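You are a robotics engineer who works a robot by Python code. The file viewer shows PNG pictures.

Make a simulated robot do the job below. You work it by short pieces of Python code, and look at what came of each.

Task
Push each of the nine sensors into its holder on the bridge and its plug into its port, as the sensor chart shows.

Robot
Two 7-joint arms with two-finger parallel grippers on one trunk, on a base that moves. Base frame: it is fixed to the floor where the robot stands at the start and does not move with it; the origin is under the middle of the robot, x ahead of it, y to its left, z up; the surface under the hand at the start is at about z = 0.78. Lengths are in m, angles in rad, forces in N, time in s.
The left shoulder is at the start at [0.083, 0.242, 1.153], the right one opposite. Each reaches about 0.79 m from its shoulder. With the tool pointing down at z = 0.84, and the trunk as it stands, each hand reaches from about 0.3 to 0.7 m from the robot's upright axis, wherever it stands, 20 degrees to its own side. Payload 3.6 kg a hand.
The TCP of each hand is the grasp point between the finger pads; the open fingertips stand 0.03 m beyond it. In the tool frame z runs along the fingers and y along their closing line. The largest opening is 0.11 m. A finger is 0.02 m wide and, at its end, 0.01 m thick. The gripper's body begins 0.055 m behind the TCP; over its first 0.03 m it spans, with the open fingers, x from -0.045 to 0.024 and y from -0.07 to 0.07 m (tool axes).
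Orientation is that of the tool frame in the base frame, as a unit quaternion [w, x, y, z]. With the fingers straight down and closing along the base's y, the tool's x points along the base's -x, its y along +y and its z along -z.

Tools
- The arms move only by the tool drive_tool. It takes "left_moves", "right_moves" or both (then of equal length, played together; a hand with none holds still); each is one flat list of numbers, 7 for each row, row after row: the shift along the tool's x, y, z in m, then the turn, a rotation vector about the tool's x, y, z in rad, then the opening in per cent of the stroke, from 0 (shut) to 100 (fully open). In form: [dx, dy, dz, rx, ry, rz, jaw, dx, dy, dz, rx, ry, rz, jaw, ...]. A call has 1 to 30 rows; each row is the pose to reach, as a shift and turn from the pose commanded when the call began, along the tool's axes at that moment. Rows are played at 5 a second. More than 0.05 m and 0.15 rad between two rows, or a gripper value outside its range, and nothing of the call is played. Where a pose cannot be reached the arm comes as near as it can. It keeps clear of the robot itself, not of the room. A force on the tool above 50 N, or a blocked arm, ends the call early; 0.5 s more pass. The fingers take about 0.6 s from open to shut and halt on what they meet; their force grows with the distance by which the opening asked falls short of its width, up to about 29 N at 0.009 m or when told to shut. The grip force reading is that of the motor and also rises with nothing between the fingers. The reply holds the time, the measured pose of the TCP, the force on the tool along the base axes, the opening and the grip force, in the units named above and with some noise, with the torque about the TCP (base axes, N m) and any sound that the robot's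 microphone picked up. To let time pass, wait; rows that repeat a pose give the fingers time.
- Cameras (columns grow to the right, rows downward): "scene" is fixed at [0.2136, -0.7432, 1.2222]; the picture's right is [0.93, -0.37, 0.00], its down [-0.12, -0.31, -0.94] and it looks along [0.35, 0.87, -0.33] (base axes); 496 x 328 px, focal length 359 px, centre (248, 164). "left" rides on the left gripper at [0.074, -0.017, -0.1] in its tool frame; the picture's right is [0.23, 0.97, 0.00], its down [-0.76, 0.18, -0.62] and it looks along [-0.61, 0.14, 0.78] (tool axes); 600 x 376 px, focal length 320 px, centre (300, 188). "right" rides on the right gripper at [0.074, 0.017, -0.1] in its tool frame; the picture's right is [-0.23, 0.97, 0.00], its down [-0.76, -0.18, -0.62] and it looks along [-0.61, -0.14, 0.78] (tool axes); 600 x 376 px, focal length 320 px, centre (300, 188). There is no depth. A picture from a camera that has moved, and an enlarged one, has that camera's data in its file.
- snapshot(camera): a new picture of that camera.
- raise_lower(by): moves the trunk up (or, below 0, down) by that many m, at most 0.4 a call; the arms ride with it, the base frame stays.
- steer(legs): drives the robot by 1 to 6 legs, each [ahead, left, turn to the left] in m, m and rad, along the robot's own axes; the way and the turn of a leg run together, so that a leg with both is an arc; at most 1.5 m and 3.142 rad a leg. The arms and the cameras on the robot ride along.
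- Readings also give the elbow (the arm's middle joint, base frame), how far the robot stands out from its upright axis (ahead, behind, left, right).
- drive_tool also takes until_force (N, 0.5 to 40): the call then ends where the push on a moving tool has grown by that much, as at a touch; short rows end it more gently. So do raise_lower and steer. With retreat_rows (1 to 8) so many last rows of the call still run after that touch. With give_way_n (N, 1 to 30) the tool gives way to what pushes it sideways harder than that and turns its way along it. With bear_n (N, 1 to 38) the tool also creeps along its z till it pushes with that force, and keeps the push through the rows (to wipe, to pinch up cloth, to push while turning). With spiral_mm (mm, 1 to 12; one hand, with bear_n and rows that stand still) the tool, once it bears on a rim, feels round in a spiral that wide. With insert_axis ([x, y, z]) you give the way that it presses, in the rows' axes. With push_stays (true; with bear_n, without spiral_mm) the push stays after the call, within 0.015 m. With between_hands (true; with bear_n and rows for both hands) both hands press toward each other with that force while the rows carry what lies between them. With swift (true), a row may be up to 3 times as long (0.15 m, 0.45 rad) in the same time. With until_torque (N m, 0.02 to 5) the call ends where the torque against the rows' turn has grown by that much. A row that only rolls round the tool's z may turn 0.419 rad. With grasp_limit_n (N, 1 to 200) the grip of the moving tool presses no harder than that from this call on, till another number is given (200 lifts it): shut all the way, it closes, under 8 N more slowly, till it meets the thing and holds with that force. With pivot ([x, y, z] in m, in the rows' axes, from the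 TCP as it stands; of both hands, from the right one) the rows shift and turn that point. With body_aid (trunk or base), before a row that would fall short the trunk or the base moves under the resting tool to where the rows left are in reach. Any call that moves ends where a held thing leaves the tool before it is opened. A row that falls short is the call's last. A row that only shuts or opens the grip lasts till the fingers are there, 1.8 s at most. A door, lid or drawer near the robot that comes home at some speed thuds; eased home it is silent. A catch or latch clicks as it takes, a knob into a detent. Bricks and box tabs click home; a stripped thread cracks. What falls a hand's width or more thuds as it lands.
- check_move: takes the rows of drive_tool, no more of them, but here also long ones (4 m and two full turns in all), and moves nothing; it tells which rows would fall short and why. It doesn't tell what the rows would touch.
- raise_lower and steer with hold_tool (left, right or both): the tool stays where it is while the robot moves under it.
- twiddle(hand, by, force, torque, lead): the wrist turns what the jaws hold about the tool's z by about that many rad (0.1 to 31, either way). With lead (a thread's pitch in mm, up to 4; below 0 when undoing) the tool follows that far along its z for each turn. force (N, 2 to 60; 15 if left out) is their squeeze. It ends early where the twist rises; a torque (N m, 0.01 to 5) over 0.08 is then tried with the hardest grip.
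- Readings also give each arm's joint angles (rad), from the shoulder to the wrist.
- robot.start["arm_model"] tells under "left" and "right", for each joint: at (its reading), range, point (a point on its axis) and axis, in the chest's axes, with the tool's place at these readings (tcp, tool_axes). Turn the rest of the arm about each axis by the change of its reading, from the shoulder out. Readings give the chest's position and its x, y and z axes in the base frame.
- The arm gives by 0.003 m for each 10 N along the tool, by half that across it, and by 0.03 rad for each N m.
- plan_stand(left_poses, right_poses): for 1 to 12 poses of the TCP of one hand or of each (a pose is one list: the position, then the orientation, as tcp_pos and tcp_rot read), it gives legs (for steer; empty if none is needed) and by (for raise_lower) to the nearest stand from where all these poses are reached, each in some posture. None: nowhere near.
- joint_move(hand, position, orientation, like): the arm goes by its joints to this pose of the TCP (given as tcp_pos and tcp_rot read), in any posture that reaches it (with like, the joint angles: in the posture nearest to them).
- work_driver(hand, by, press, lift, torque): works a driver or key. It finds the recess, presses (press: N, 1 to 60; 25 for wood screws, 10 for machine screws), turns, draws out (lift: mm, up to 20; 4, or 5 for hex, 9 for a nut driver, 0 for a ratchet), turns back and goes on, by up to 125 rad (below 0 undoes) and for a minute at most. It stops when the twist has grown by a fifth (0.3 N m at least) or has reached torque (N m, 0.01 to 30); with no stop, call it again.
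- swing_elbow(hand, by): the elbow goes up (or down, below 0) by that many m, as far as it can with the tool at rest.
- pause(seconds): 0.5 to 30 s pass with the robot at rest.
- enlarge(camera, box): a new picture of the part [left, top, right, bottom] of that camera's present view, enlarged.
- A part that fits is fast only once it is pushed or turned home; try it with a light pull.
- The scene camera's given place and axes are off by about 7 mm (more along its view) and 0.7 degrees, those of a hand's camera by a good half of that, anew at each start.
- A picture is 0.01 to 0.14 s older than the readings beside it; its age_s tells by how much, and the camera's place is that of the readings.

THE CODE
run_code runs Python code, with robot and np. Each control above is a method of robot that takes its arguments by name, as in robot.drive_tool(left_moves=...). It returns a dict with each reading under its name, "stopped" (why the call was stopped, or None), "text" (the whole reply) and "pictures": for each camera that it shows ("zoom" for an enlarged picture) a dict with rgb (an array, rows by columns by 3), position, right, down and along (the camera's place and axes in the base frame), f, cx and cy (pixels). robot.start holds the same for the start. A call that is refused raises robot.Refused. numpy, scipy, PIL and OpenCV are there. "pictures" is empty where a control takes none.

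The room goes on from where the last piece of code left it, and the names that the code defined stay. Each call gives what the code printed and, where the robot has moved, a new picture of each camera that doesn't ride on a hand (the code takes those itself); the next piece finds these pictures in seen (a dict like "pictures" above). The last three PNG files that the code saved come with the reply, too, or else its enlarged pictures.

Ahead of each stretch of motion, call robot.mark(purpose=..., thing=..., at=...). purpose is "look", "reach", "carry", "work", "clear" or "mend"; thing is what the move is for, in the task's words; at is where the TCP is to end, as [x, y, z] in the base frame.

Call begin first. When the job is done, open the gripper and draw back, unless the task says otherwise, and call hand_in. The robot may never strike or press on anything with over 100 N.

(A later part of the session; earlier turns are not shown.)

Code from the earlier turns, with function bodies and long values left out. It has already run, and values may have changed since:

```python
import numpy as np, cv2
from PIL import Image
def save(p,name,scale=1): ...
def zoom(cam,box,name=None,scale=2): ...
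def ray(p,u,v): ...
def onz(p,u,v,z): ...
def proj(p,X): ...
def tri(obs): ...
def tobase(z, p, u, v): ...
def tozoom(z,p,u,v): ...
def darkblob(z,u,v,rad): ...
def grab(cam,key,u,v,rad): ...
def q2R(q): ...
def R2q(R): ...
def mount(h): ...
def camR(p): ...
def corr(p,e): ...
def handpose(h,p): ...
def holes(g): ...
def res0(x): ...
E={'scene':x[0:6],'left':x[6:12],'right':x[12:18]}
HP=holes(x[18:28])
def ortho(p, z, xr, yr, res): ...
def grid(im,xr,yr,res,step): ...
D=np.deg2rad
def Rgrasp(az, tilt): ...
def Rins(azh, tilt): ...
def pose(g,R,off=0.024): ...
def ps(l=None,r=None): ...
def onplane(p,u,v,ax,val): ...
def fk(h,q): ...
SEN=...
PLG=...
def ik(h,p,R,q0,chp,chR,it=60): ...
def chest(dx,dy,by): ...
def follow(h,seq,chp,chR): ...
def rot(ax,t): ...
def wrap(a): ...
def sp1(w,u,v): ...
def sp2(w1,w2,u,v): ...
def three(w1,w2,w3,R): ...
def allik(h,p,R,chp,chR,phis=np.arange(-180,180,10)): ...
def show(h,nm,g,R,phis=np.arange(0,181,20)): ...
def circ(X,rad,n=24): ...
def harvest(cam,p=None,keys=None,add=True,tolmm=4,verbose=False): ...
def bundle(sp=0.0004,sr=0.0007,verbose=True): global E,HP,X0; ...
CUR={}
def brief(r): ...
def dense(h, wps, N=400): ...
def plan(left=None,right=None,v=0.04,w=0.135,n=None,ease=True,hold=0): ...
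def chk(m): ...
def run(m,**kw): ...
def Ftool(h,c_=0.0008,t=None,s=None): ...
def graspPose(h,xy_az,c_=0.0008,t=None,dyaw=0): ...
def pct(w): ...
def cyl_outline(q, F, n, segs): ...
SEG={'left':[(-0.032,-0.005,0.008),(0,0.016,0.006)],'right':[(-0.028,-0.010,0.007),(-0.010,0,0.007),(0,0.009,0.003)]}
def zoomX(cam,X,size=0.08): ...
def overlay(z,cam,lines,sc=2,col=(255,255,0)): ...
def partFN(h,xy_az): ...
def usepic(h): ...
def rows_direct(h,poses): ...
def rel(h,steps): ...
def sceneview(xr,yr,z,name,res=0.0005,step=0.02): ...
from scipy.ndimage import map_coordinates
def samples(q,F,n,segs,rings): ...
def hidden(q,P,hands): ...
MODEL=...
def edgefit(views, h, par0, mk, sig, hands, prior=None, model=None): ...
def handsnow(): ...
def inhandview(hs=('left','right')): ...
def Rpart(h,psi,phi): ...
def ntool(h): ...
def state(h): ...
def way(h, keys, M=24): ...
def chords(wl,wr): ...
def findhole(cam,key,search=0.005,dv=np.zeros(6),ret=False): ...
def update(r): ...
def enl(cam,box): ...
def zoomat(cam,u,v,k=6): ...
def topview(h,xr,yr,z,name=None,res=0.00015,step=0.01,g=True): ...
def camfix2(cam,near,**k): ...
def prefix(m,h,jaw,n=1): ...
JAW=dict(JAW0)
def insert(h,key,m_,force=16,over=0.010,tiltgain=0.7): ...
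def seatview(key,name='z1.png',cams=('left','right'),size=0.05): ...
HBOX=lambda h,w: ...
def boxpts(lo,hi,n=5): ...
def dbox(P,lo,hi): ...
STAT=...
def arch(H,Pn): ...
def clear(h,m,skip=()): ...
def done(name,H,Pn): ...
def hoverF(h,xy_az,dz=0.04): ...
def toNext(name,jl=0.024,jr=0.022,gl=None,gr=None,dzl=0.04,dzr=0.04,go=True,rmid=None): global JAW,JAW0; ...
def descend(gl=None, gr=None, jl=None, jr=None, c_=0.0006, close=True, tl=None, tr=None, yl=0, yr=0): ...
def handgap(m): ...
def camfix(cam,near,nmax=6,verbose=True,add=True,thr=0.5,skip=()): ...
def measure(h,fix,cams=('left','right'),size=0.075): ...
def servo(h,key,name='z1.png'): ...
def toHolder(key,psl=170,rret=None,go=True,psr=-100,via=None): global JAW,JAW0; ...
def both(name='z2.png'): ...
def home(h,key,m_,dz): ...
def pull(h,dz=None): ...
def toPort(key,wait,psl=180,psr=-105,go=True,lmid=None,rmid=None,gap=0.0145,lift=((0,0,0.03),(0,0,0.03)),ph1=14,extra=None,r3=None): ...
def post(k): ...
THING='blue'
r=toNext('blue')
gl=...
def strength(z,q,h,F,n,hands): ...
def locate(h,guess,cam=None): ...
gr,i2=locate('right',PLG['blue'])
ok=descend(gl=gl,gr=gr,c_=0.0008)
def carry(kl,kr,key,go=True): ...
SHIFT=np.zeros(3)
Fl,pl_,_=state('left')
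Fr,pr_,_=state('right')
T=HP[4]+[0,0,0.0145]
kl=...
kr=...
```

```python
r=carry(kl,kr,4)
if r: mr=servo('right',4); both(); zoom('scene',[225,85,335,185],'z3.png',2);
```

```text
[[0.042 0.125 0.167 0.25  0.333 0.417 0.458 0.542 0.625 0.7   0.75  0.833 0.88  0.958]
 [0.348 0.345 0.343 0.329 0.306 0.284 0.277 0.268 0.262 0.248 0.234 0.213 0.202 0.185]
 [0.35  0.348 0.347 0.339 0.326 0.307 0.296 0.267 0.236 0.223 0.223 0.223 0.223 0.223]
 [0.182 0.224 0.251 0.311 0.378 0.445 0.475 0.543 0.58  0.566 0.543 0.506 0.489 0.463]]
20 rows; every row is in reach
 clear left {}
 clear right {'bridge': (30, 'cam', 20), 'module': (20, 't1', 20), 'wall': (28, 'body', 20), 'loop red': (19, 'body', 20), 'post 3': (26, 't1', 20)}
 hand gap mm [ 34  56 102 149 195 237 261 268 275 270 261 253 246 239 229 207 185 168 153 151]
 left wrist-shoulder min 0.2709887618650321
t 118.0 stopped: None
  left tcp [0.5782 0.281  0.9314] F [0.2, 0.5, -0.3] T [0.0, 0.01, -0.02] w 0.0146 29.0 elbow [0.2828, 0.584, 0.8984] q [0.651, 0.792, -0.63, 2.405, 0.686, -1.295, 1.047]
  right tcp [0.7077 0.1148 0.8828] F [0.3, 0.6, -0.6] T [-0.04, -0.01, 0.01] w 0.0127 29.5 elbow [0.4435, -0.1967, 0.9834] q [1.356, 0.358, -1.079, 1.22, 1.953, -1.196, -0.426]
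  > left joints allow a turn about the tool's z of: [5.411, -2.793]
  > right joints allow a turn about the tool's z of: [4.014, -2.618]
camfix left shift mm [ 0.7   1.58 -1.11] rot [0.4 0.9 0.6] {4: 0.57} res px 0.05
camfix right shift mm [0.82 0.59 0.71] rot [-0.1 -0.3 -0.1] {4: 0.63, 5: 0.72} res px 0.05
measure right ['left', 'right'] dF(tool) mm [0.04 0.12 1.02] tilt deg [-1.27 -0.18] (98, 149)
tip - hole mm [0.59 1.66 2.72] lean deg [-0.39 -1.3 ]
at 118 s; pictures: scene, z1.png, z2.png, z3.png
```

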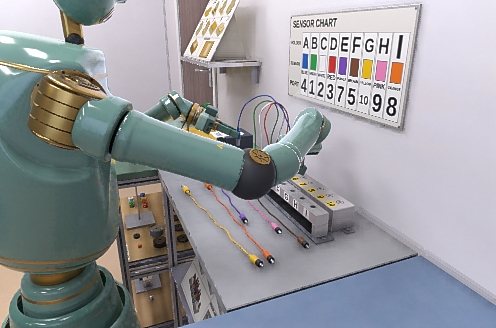

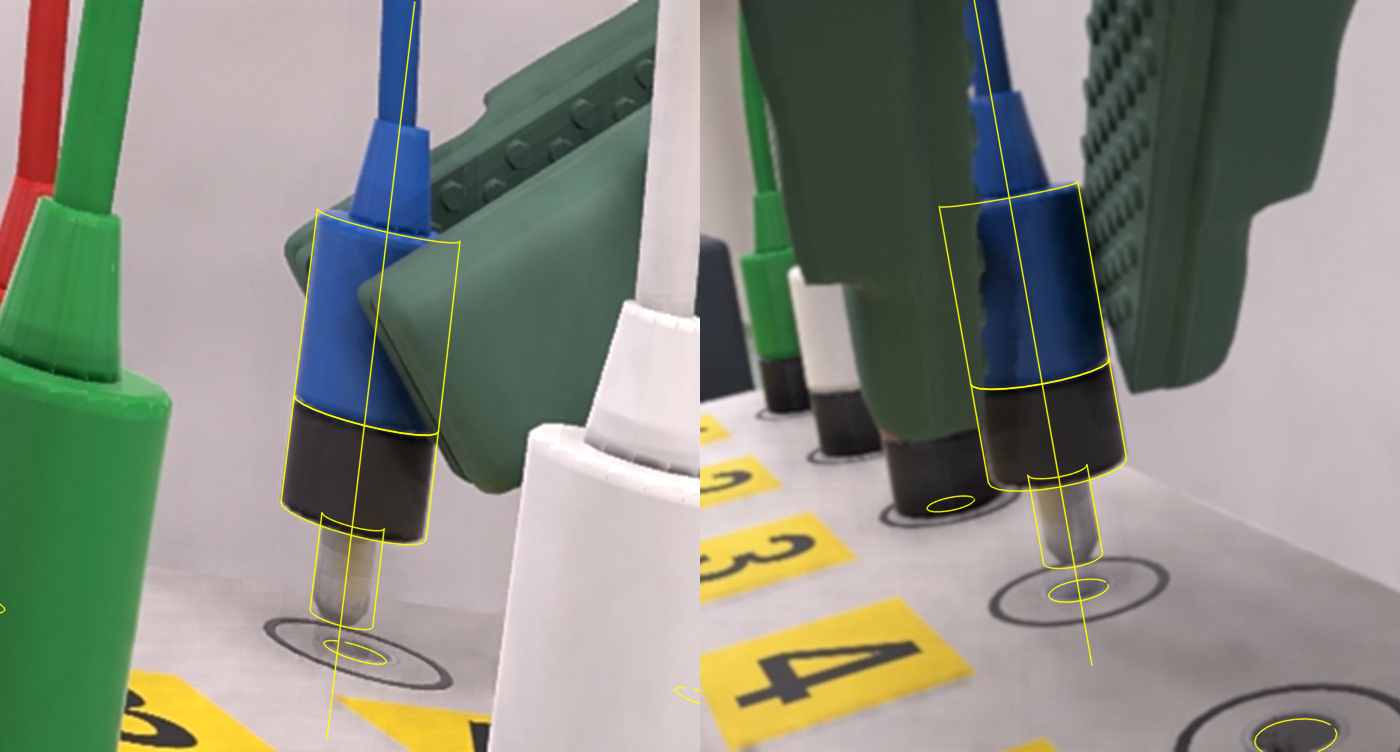

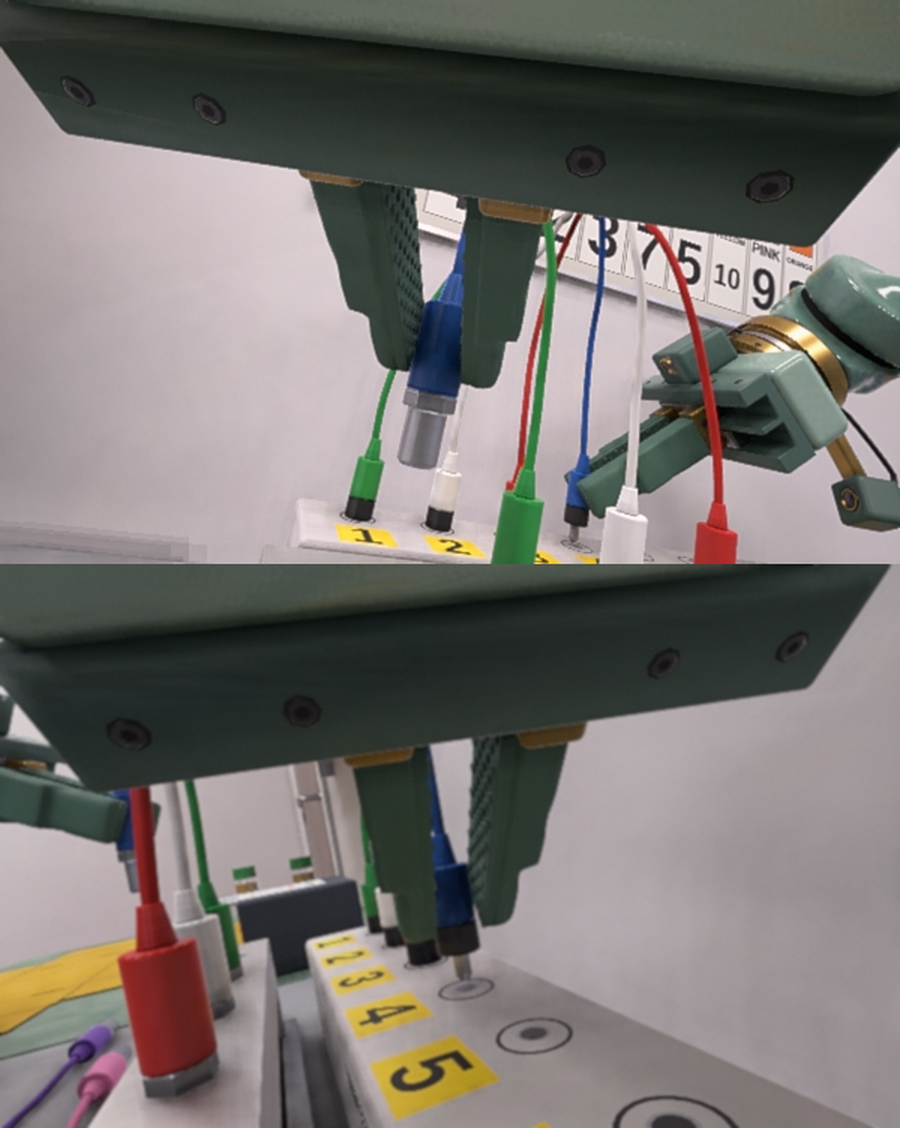

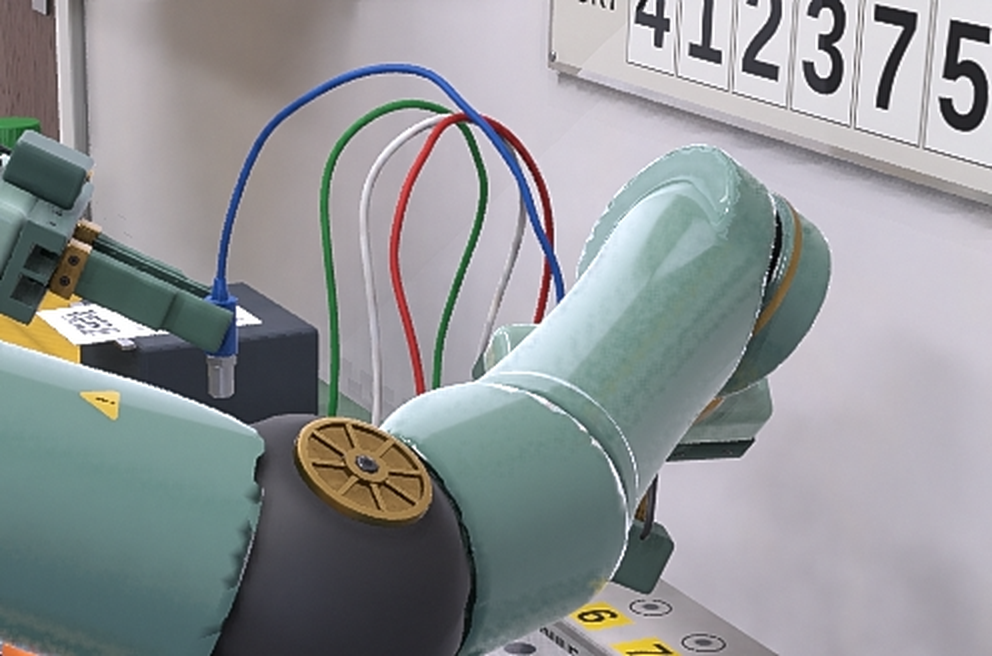

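```python
r=home('right',4,mr,None)
post(4)
```

```text
t 120.9 stopped: stopped in row 12 (right hand): the force on the tool changed by as much as was asked; the commanded pose now lies on the row's line, as far along as the tool got
  left tcp [0.5778 0.2818 0.9319] F [0.7, -0.9, 0.0] T [-0.02, 0.03, -0.04] w 0.0146 29.0 elbow [0.2828, 0.584, 0.8984] q [0.653, 0.792, -0.63, 2.405, 0.688, -1.295, 1.045]
  right tcp [0.7076 0.1129 0.8709] F [-0.4, -0.4, 1.8] T [0.06, 0.02, 0.02] w 0.0127 29.4 elbow [0.4401, -0.2008, 0.9724] q [1.314, 0.365, -1.056, 1.22, 1.944, -1.166, -0.476]
  > right joints allow a turn about the tool's z of: [4.014, -2.618]
  > heard: snap
  > stopped in row 12 (right hand): the force on the tool changed by as much as was asked; the commanded pose now lies on the row's line, as far along as the tool got
went 11.9 of 11.7 mm
t 122.3 stopped: stopped in row 4 (right hand): the force on the tool changed by as much as was asked; the commanded pose now lies on the row's line, as far along as the tool got
  left tcp [0.5783 0.2815 0.9316] F [0.0, -0.1, -0.1] T [-0.01, -0.02, 0.0] w 0.0146 29.0 elbow [0.2828, 0.584, 0.8984] q [0.653, 0.792, -0.63, 2.405, 0.688, -1.293, 1.045]
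  right tcp [0.7073 0.1131 0.8715] F [1.2, -1.1, -2.9] T [-0.11, -0.04, 0.0] w 0.0127 28.5 elbow [0.4395, -0.1993, 0.9731] q [1.323, 0.363, -1.065, 1.222, 1.937, -1.175, -0.457]
  > right joints allow a turn about the tool's z of: [4.014, -2.618]
  > stopped in row 4 (right hand): the force on the tool changed by as much as was asked; the commanded pose now lies on the row's line, as far along as the tool got
pull: rose 0.6 mm held
at 122 s; pictures: scene, z1.png, z2.png
```

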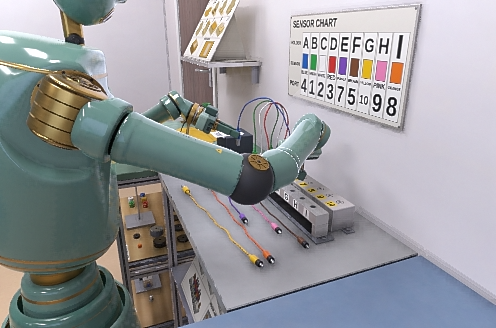

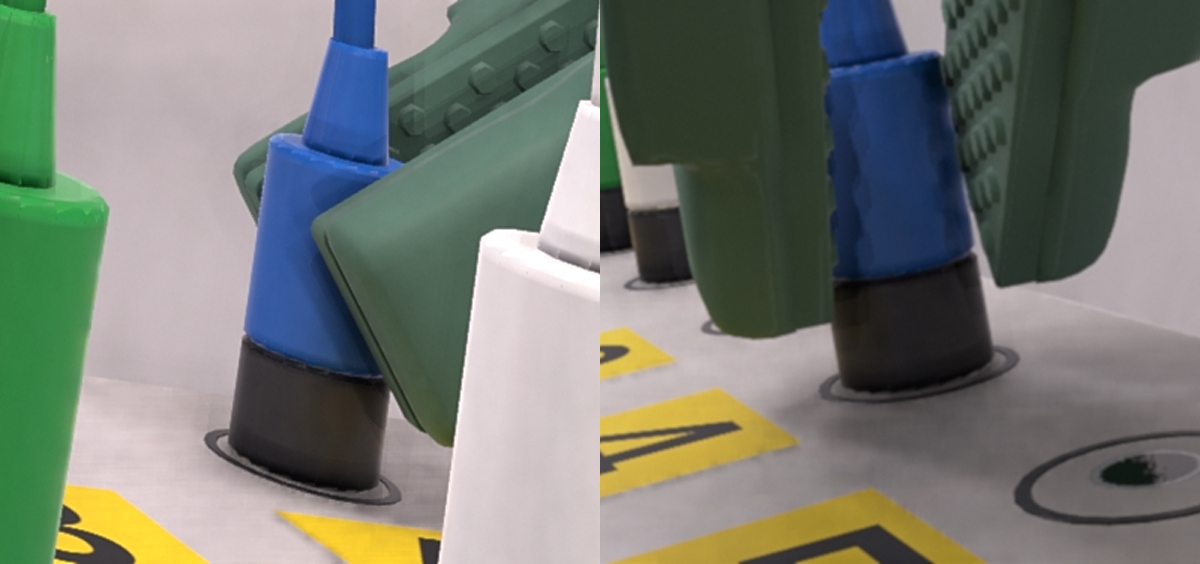

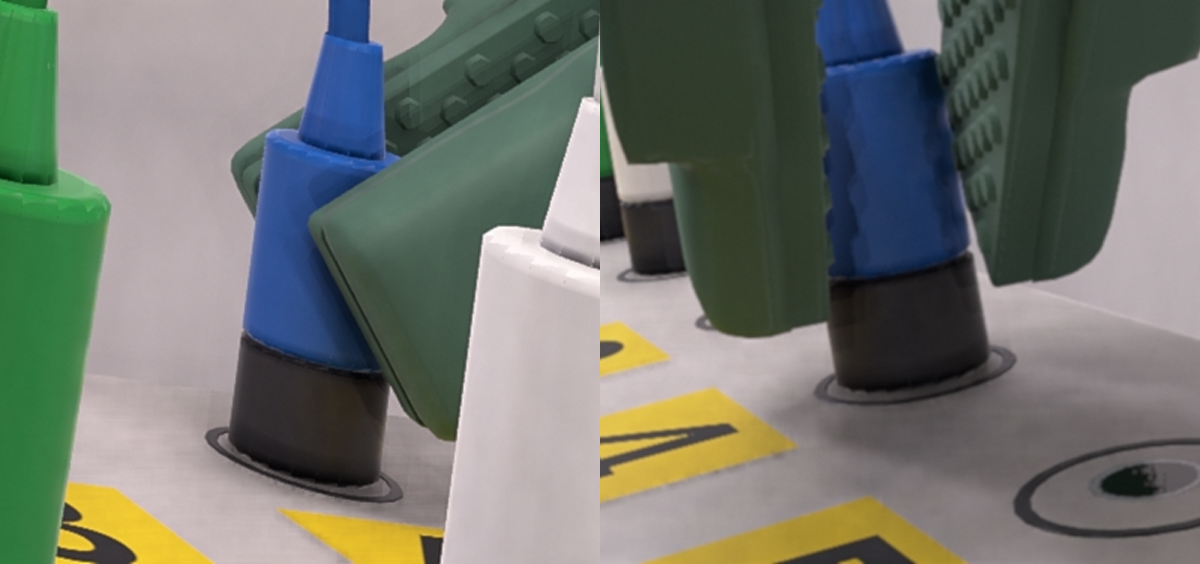

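```python
r=toHolder('A',psl=155,rret=[0.57,0.015,0.915],psr=-108)
if r: ml=servo('left','A'); both()
```

```text
11 rows; every row is in reach
 clear left {'bridge': (29, 't1', 11), 'loop green': (27, 't2', 11), 'post B': (23, 't2', 11)}
 clear right {'bridge': (15, 'cam', 1), 'module': (6, 't2', 1), 'wall': (28, 'body', 1), 'loop red': (20, 'body', 1), 'post 3': (27, 't1', 1), 'post D': (36, 'f1', 1), 'post 4': (3, 't2', 1)}
 hand gap mm [156 156 160 172 188 200 206 214 214 214 214]
t 125.2 stopped: None
  left tcp [0.6139 0.2763 0.8928] F [-0.2, 1.4, 0.0] T [0.02, -0.01, 0.0] w 0.0146 28.9 elbow [0.2854, 0.5678, 0.8862] q [0.656, 0.726, -0.677, 2.224, 0.6, -1.14, 0.941]
  right tcp [ 0.5615 -0.0069  0.9488] F [-0.3, 0.4, -0.5] T [-0.02, 0.05, 0.0] w 0.0197 0.2 elbow [0.335, -0.3629, 1.011] q [1.23, 1.004, -0.969, 2.094, 1.92, -1.129, -0.019]
  > left joints allow a turn about the tool's z of: [5.411, -2.618]
  > right joints allow a turn about the tool's z of: [3.142, -3.142]
camfix left shift mm [-0.    0.45 -0.8 ] rot [0.2 0.2 0.1] {'A': 0.82, 8: 0.41} res px 0.01
camfix right shift mm [ 0.48  0.04 -0.19] rot [-0.   0.5 -0.9] {5: 0.83, 'E': 0.99, 6: 0.85, 'F': 0.99, 7: 0.85} res px 0.07
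measure left ['left', 'right'] dF(tool) mm [0.38 0.18 1.28] tilt deg [0.02 0.76] (65, 80)
tip - hole mm [1.02 1.11 3.29] lean deg [0.09 0.73]
at 125 s; pictures: scene, z1.png, z2.png
```

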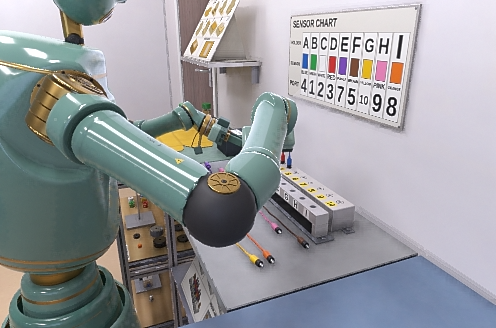

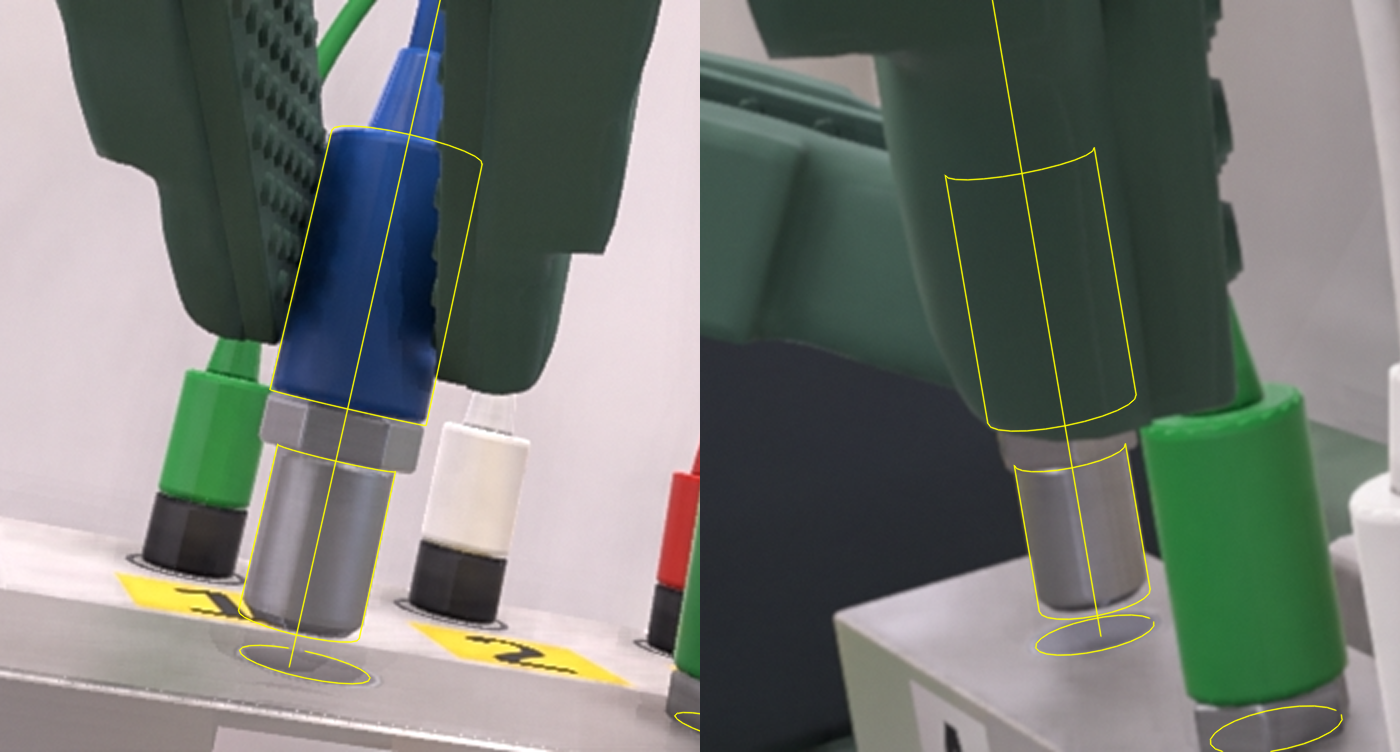

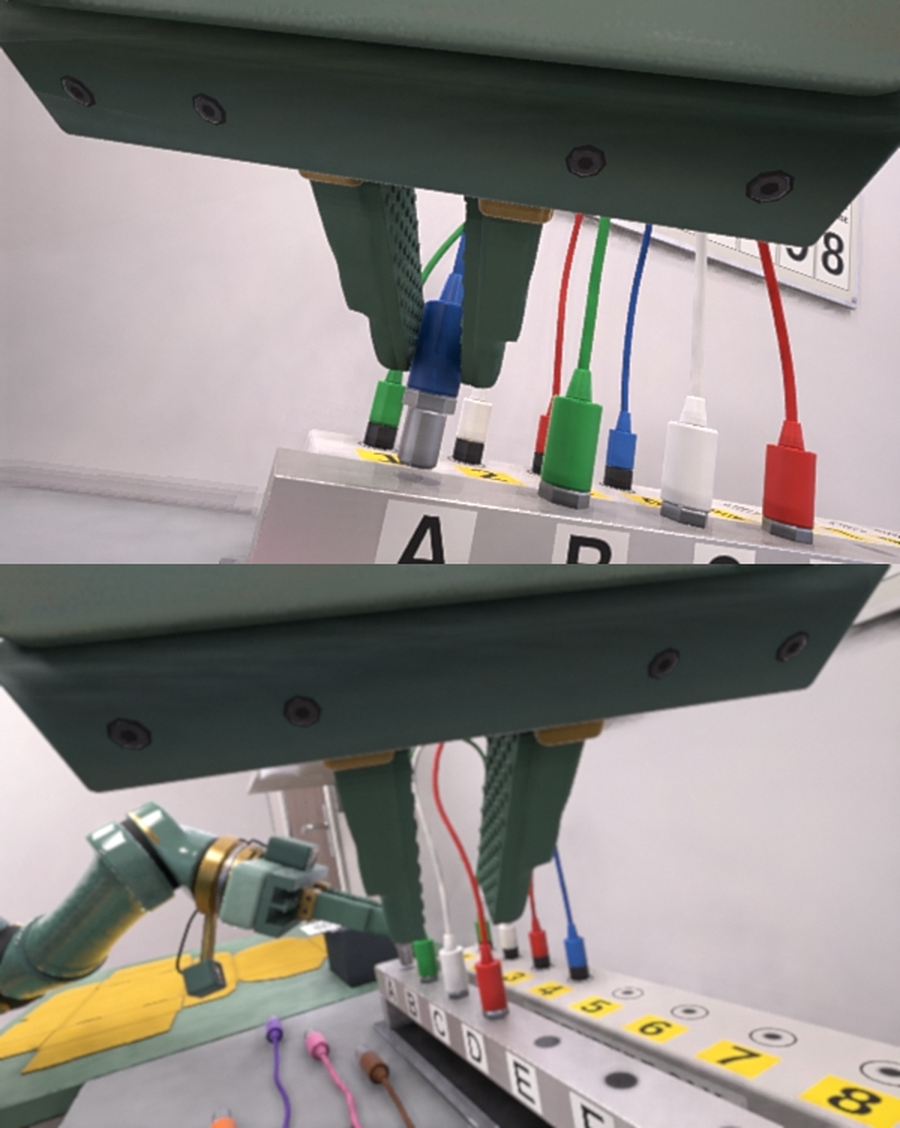

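```python
r=home('left','A',ml,None)
```

```text
t 128.4 stopped: stopped in row 13 (left hand): the force on the tool changed by as much as was asked; the commanded pose now lies on the row's line, as far along as the tool got
  left tcp [0.6128 0.2759 0.8735] F [-0.5, 0.0, 2.2] T [0.01, 0.0, -0.03] w 0.0146 29.1 elbow [0.2769, 0.5626, 0.8742] q [0.595, 0.717, -0.679, 2.194, 0.51, -1.047, 0.918]
  right tcp [ 0.5612 -0.0067  0.9491] F [0.4, 0.6, -1.0] T [0.01, 0.02, 0.0] w 0.0197 0.0 elbow [0.335, -0.3629, 1.011] q [1.23, 1.002, -0.969, 2.093, 1.923, -1.131, -0.021]
  > left joints allow a turn about the tool's z of: [5.411, -2.618]
  > heard: snap
  > stopped in row 13 (left hand): the force on the tool changed by as much as was asked; the commanded pose now lies on the row's line, as far along as the tool got
went 19.2 of 19.3 mm
t 129.8 stopped: stopped in row 5 (left hand): the force on the tool changed by as much as was asked; the commanded pose now lies on the row's line, as far along as the tool got
  left tcp [0.6131 0.276  0.8731] F [-1.6, 0.4, -2.3] T [0.01, 0.15, -0.01] w 0.0146 29.0 elbow [0.2793, 0.5615, 0.8801] q [0.609, 0.717, -0.681, 2.194, 0.541, -1.072, 0.92]
  right tcp [ 0.5617 -0.0067  0.9489] F [0.7, 1.1, -0.1] T [-0.01, -0.01, 0.0] w 0.0197 0.2 elbow [0.335, -0.3629, 1.011] q [1.23, 1.002, -0.969, 2.093, 1.923, -1.131, -0.021]
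  > left joints allow a turn about the tool's z of: [5.411, -2.618]
  > stopped in row 5 (left hand): the force on the tool changed by as much as was asked; the commanded pose now lies on the row's line, as far along as the tool got
pull: rose -0.5 mm held
at 130 s; pictures: scene, z1.png, z2.png
```

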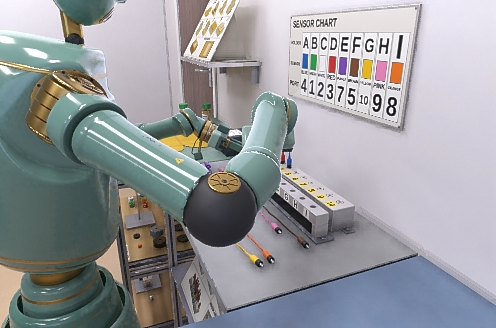

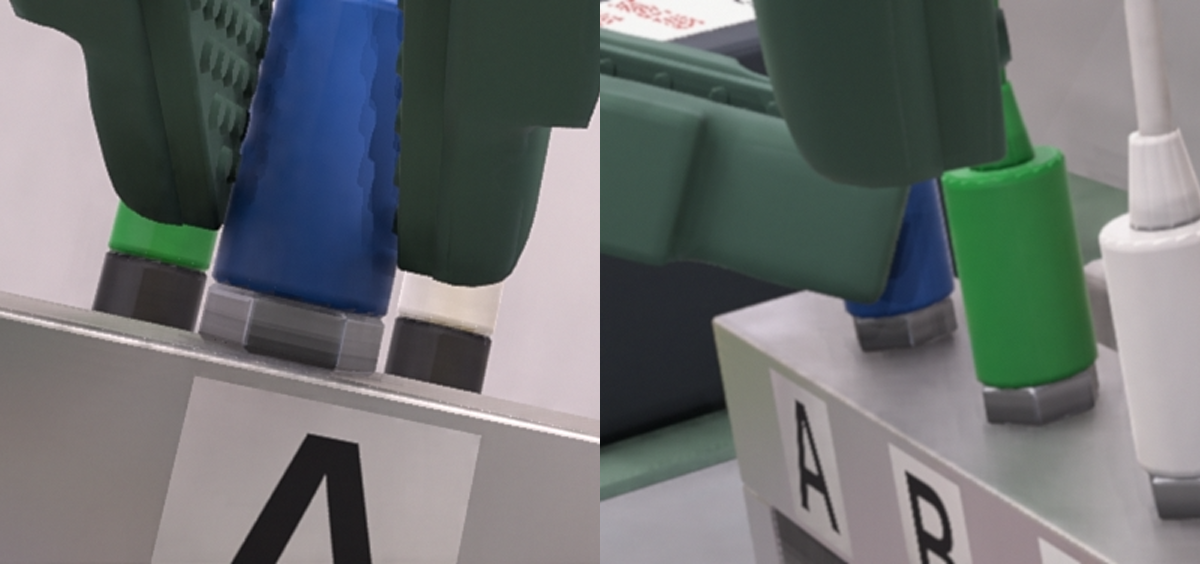

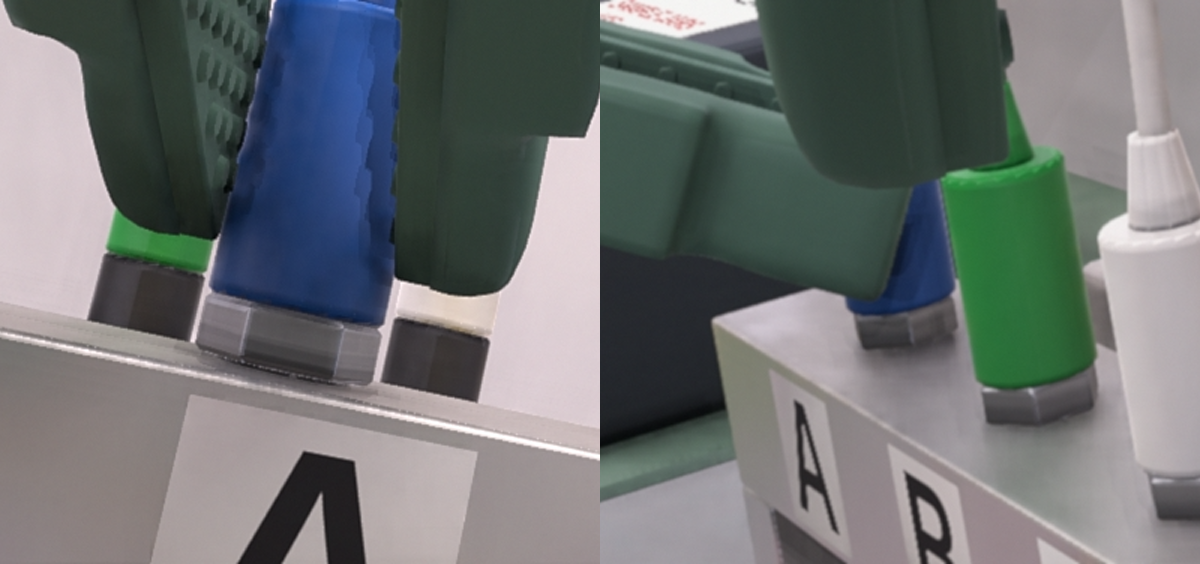

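```python
done('blue','A',4); THING='brown'
JAW0=dict(JAW); JAW['left']=pct(0.026)
Fl,pl_,_=state('left'); Fr,pr_,_=state('right'); zl=CUR['left'][1][:,2]
wl=way('left',[(0.35,Fl-zl*0.04,pl_,90,pct(0.026)),(1,[0.55,0.335,0.875],115,42,pct(0.022))])
wr=way('right',[(0.35,Fr+[-0.003,-0.005,0],pr_,84,JAW['right']),(1,[0.555,-0.03,0.895],-85,45,pct(0.03))])
m=prefix(plan(left=wl,right=wr),'left',pct(0.026),2); JAW=dict(JAW0); t=chk(m); clear('left',m); clear('right',m); handgap(m)
if 'every row' in t:
    robot.mark(purpose='clear',thing='blue sensor',at=[float(x) for x in wl[-1][1]]); r=run(m)
    robot.mark(purpose='reach',thing='brown sensor and its plug',at=[float(x) for x in wl[-1][1]+[0,-0.10,0]])
    r=robot.steer(legs=[[0.0,-0.10,0.0]]); update(r); brief(r); print(r['robot x, y, heading'],r['chest position']); SHIFT=np.array([0,-0.10,0])
    both(); zoom('scene',[225,85,335,185],'z3.png',2);
```

```text
13 rows; every row is in reach
 clear left {'bridge': (9, 't1', 1), 'module': (31, 't1', 1), 'loop green': (26, 't2', 1), 'loop blue': (14, 't2', 1), 'post B': (16, 't2', 1), 'post A': (4, 't1', 1)}
 clear right {}
 hand gap mm [215 215 222 244 260 270 277 285 285 283 280 278 277]
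t 133.4 stopped: None
  left tcp [0.5525 0.3287 0.9134] F [-0.4, -0.3, 0.4] T [0.01, -0.03, -0.03] w 0.0228 0.1 elbow [0.359, 0.6025, 1.0163] q [1.325, 0.909, -0.993, 2.051, 2.033, -1.902, 0.508]
  right tcp [ 0.5559 -0.0234  0.9361] F [-0.1, -0.4, 0.5] T [0.01, 0.0, 0.01] w 0.0299 0.0 elbow [0.424, -0.2914, 1.0858] q [1.721, 0.705, -1.382, 1.895, 2.265, -2.014, 0.197]
  > left joints allow a turn about the tool's z of: [4.014, -2.618]
  > right joints allow a turn about the tool's z of: [3.491, -3.665]
t 135.0 stopped: None
  left tcp [0.5518 0.2311 0.9126] F [0.4, -0.3, 0.4] T [0.0, 0.02, -0.03] w 0.0228 0.0 elbow [0.3601, 0.5032, 1.016] q [1.325, 0.909, -0.993, 2.051, 2.033, -1.902, 0.508]
  right tcp [ 0.556  -0.1211  0.9355] F [0.0, 0.1, -0.5] T [0.01, -0.02, -0.03] w 0.0299 0.1 elbow [0.4257, -0.3907, 1.082] q [1.721, 0.705, -1.382, 1.895, 2.265, -2.012, 0.197]
[0.0673, 0.0303, 0.003] [0.1477, 0.031, 1.1034]
at 135 s; pictures: scene, z2.png, z3.png
```

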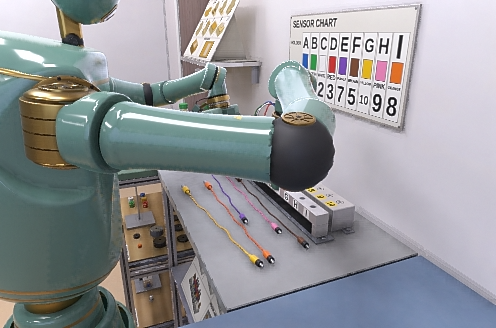

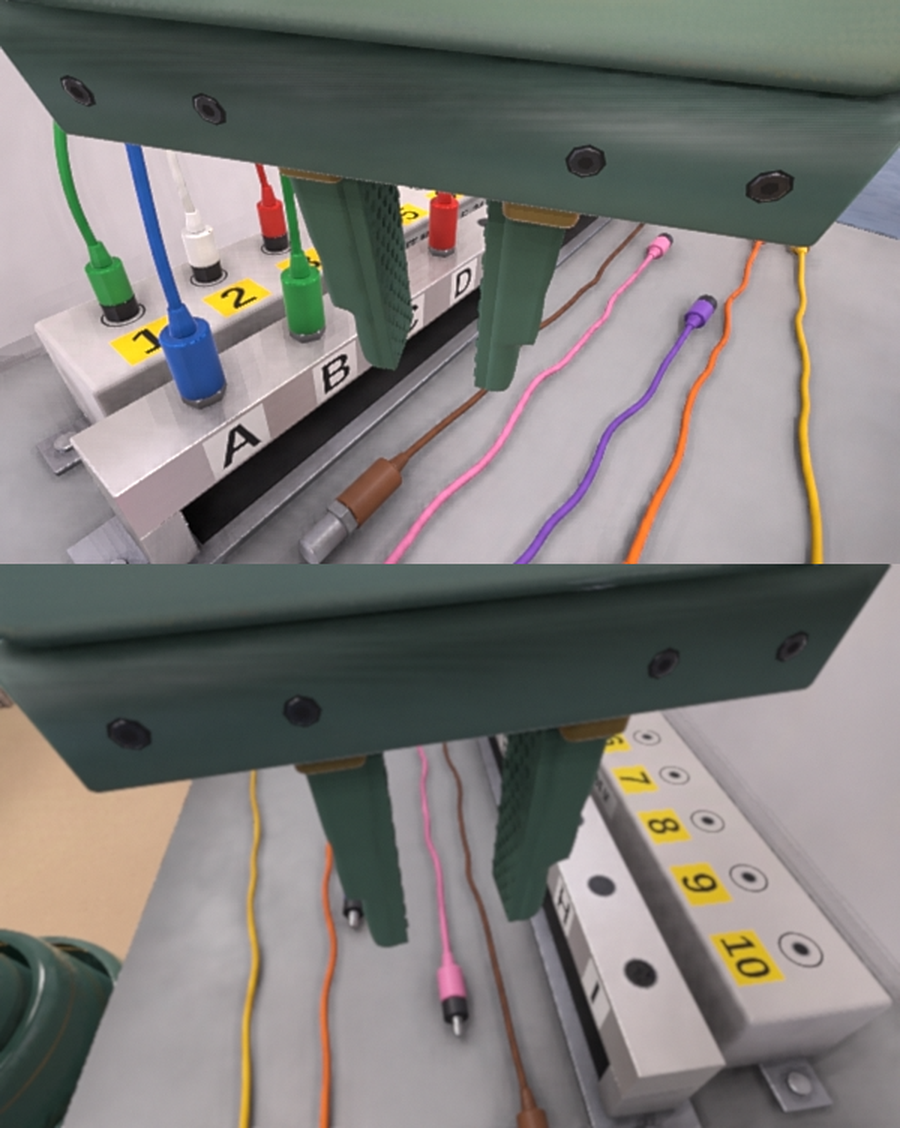

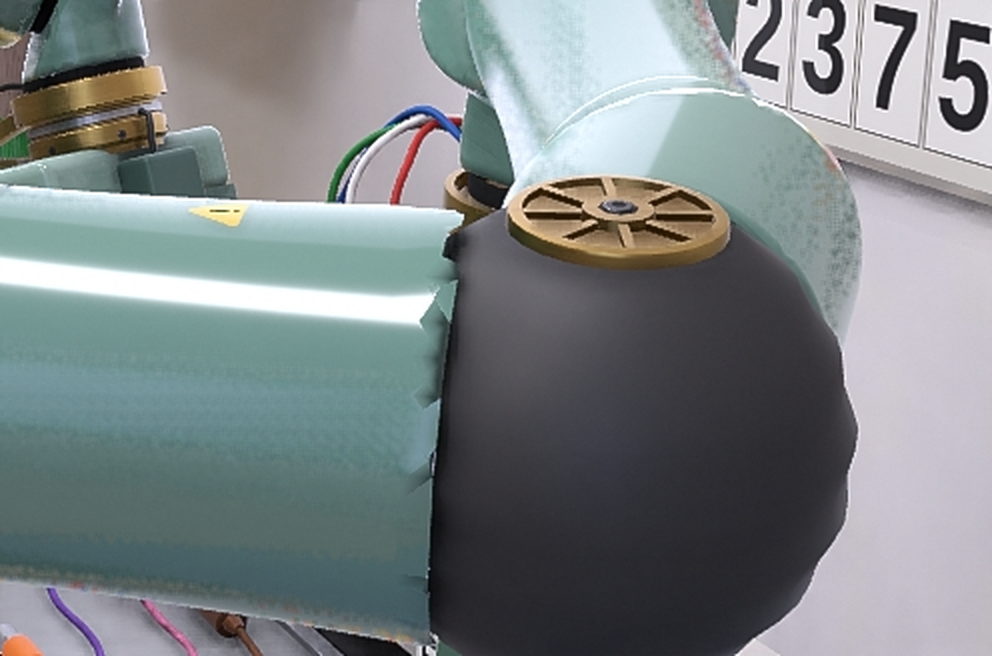

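```python
def yawed(g,dyaw,dx):
    az=g[2]+dyaw; n0=np.array([np.cos(D(g[2])),np.sin(D(g[2]))]); n1=np.array([np.cos(D(az)),np.sin(D(az))])
    c_=np.array(g[:2])-n0*0.0064+[dx,0]+n1*0.0064; return (c_[0],c_[1],az)
STAT['plate']=((0.6115,-0.178,0.7),(0.661,0.325,0.785))
gy=yawed(PLG['brown'],18,-0.006); pR,RR=graspPose('right',gy,0.0008)
Fl,pl_,_=state('left'); Fr,pr_,_=state('right')
wr=way('right',[(0.7,hoverF('right',gy,0.045)+[-0.004,0.004,0],gy[2],6,pct(0.04)),(1,hoverF('right',gy,0.035),gy[2],0,pct(0.04))])
wl=way('left',[(1,[0.552,0.245,0.835],90,0,pct(0.022))])
m=plan(left=wl,right=wr); t=chk(m); clear('left',m); clear('right',m); handgap(m)
m2=plan(left=wl,right=wr[:-1]+[(1,pR,RR,pct(0.04))]); chk(m2); clear('right',m2); handgap(m2)
```

```text
9 rows; every row is in reach
 clear left {'loop green': (22, 'body', 4), 'loop white': (22, 'body', 7), 'loop red': (25, 'wrist', 7), 'loop blue': (33, 'body', 5), 'post C': (26, 'body', 9)}
 clear right {'bridge': (7, 't2', 9), 'table': (36, 't1', 9), 'plate': (30, 't2', 9)}
 hand gap mm [267 243 208 167 125  90  64  43  36]
10 rows; every row is in reach
 clear right {'bridge': (7, 'body', 10), 'table': (1, 't1', 10), 'plate': (2, 't2', 10)}
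 hand gap mm [268 245 212 173 133  97  70  45  44  49]
at 135 s; pictures: scene
```

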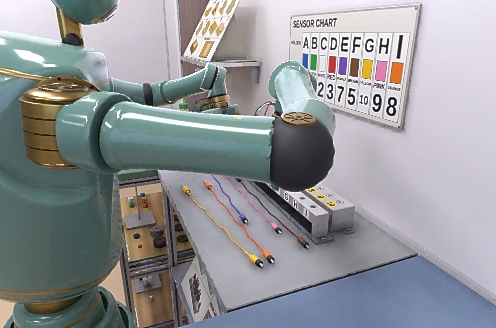

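```python
gy=yawed(PLG['brown'],18,-0.005)
wr=way('right',[(0.7,hoverF('right',gy,0.045)+[-0.005,0.004,0],gy[2],6,pct(0.036)),(1,hoverF('right',gy,0.035),gy[2],0,pct(0.036))])
wl=way('left',[(1,[0.552,0.25,0.835],90,0,pct(0.022))])
m=plan(left=wl,right=wr); t=chk(m); clear('right',m)
robot.mark(purpose='reach',thing='brown plug',at=[float(x) for x in graspPose('right',gy)[0]])
r=run(m); gr,i2=locate('right',PLG['brown']); gl,i1=locate('left',SEN['brown']); Image.fromarray(np.hstack([i1,i2])).save('z1.png')
topview('right',(0.54,0.63),(-0.21,-0.12),0.783,'z2.png',res=0.00012,step=0.005); both('z3.png')
```

```text
9 rows; every row is in reach
 clear right {'bridge': (8, 't2', 9), 'table': (36, 't1', 9), 'plate': (30, 't2', 9)}
t 137.2 stopped: None
  left tcp [0.5527 0.2207 0.8606] F [-0.3, -0.5, -0.1] T [0.02, -0.02, -0.04] w 0.0228 0.1 elbow [0.4452, 0.4084, 1.059] q [1.658, 0.539, -1.604, 1.824, 2.262, -2.471, 0.668]
  right tcp [ 0.5765 -0.147   0.8439] F [0.3, 0.1, -1.0] T [0.04, 0.0, -0.01] w 0.0357 0.0 elbow [0.471, -0.297, 1.0857] q [1.792, 0.368, -1.904, 1.775, 2.073, -2.381, 0.431]
  > left joints allow a turn about the tool's z of: [3.84, -2.967]
  > right joints allow a turn about the tool's z of: [2.967, -3.665]
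locate right [  0.5849  -0.165  -90.6601] (79, 94)
locate left [ 0.5825  0.2316 92.4023] (32, 37)
at 137 s; pictures: scene, z1.png, z2.png, z3.png
```

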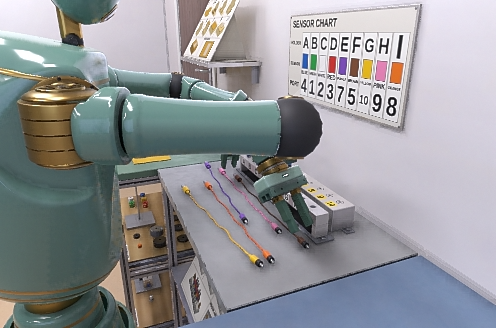

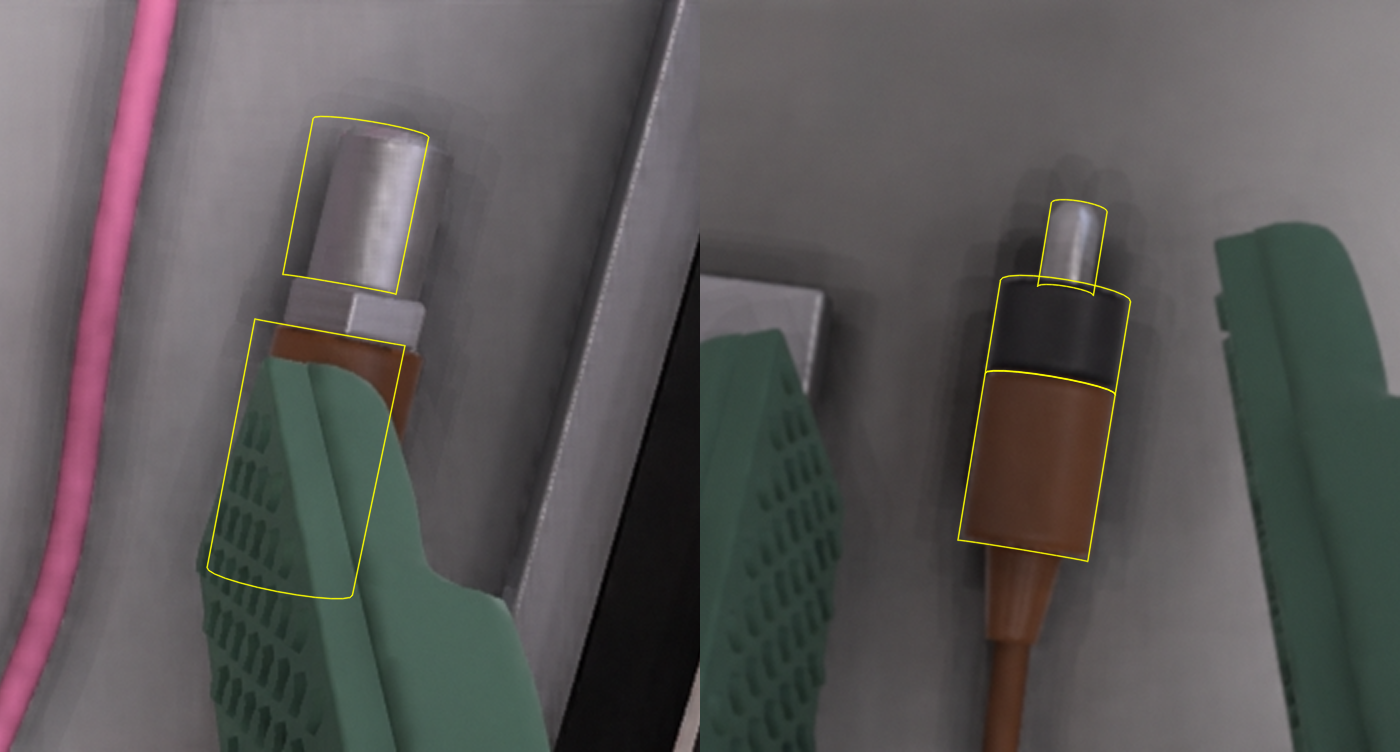

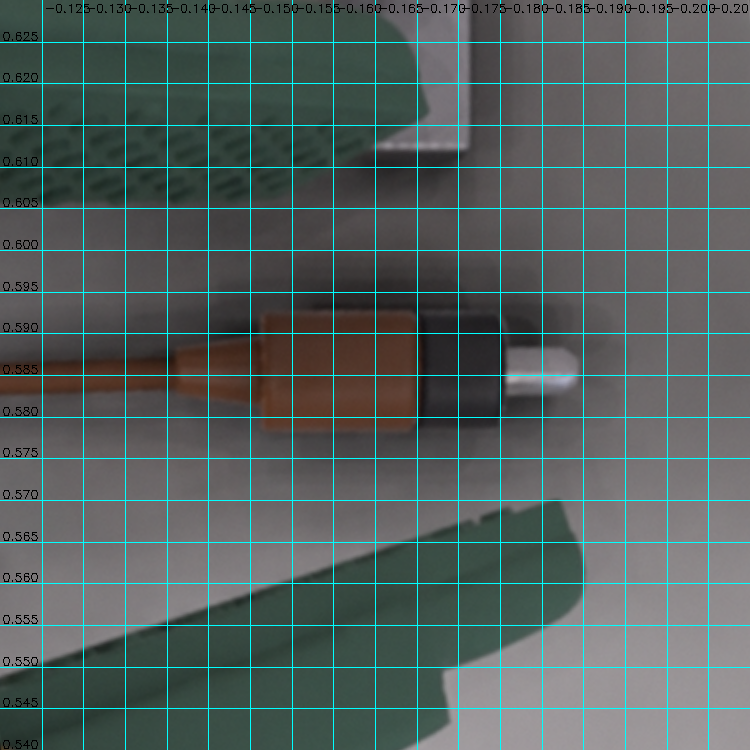

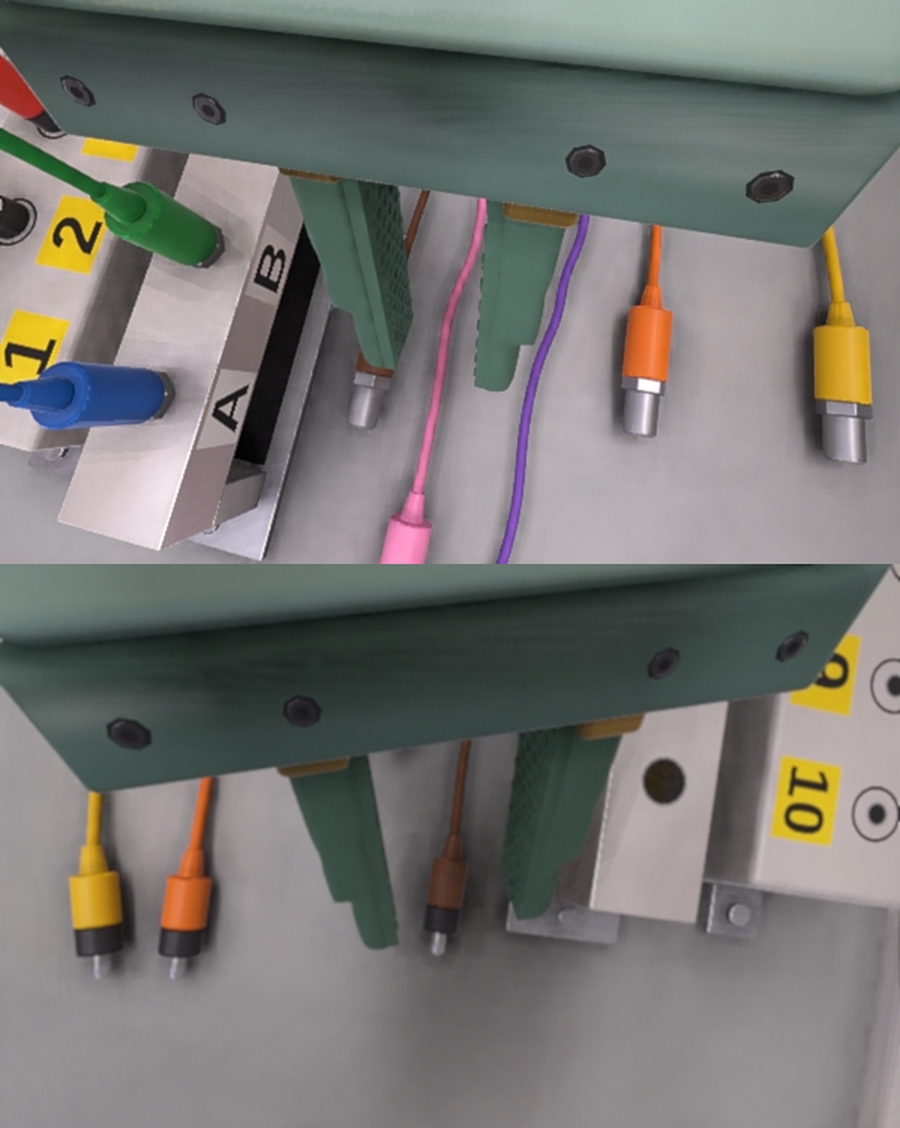

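```python
gy=yawed((gr[0],gr[1],-90),18,-0.005)
ok=descend(gr=gy,close=False,c_=0.0008)
if ok:
    r=run({'right_moves':rel('right',[((0,0,0),pct(w_)) for w_ in(0.028,0.021,0.016)]+[((0,0,0),0)]*2)})
inhandview(('right',))
```

```text
t 138.5 stopped: None
  left tcp [0.5527 0.2206 0.8607] F [0.4, 0.1, 0.1] T [-0.01, 0.02, -0.01] w 0.0228 0.0 elbow [0.4437, 0.4097, 1.0585] q [1.656, 0.541, -1.602, 1.824, 2.26, -2.471, 0.668]
  right tcp [ 0.5751 -0.147   0.811 ] F [0.0, 0.2, -0.6] T [-0.01, -0.01, 0.02] w 0.0357 0.0 elbow [0.4659, -0.2903, 1.0568] q [1.693, 0.354, -1.894, 1.719, 1.988, -2.374, 0.424]
  > right joints allow a turn about the tool's z of: [2.793, -3.665]
t 140.2 stopped: None
  left tcp [0.5525 0.2206 0.8608] F [0.3, 0.9, 0.3] T [0.02, -0.01, 0.03] w 0.0228 0.0 elbow [0.4437, 0.4097, 1.0585] q [1.656, 0.539, -1.602, 1.822, 2.26, -2.471, 0.668]
  right tcp [ 0.5747 -0.147   0.8109] F [-1.4, -0.5, 2.1] T [-0.01, 0.03, -0.02] w 0.0128 28.8 elbow [0.4698, -0.2905, 1.0565] q [1.696, 0.351, -1.899, 1.721, 1.988, -2.374, 0.431]
  > right joints allow a turn about the tool's z of: [2.793, -3.665]
at 140 s; pictures: scene, z1.png
```

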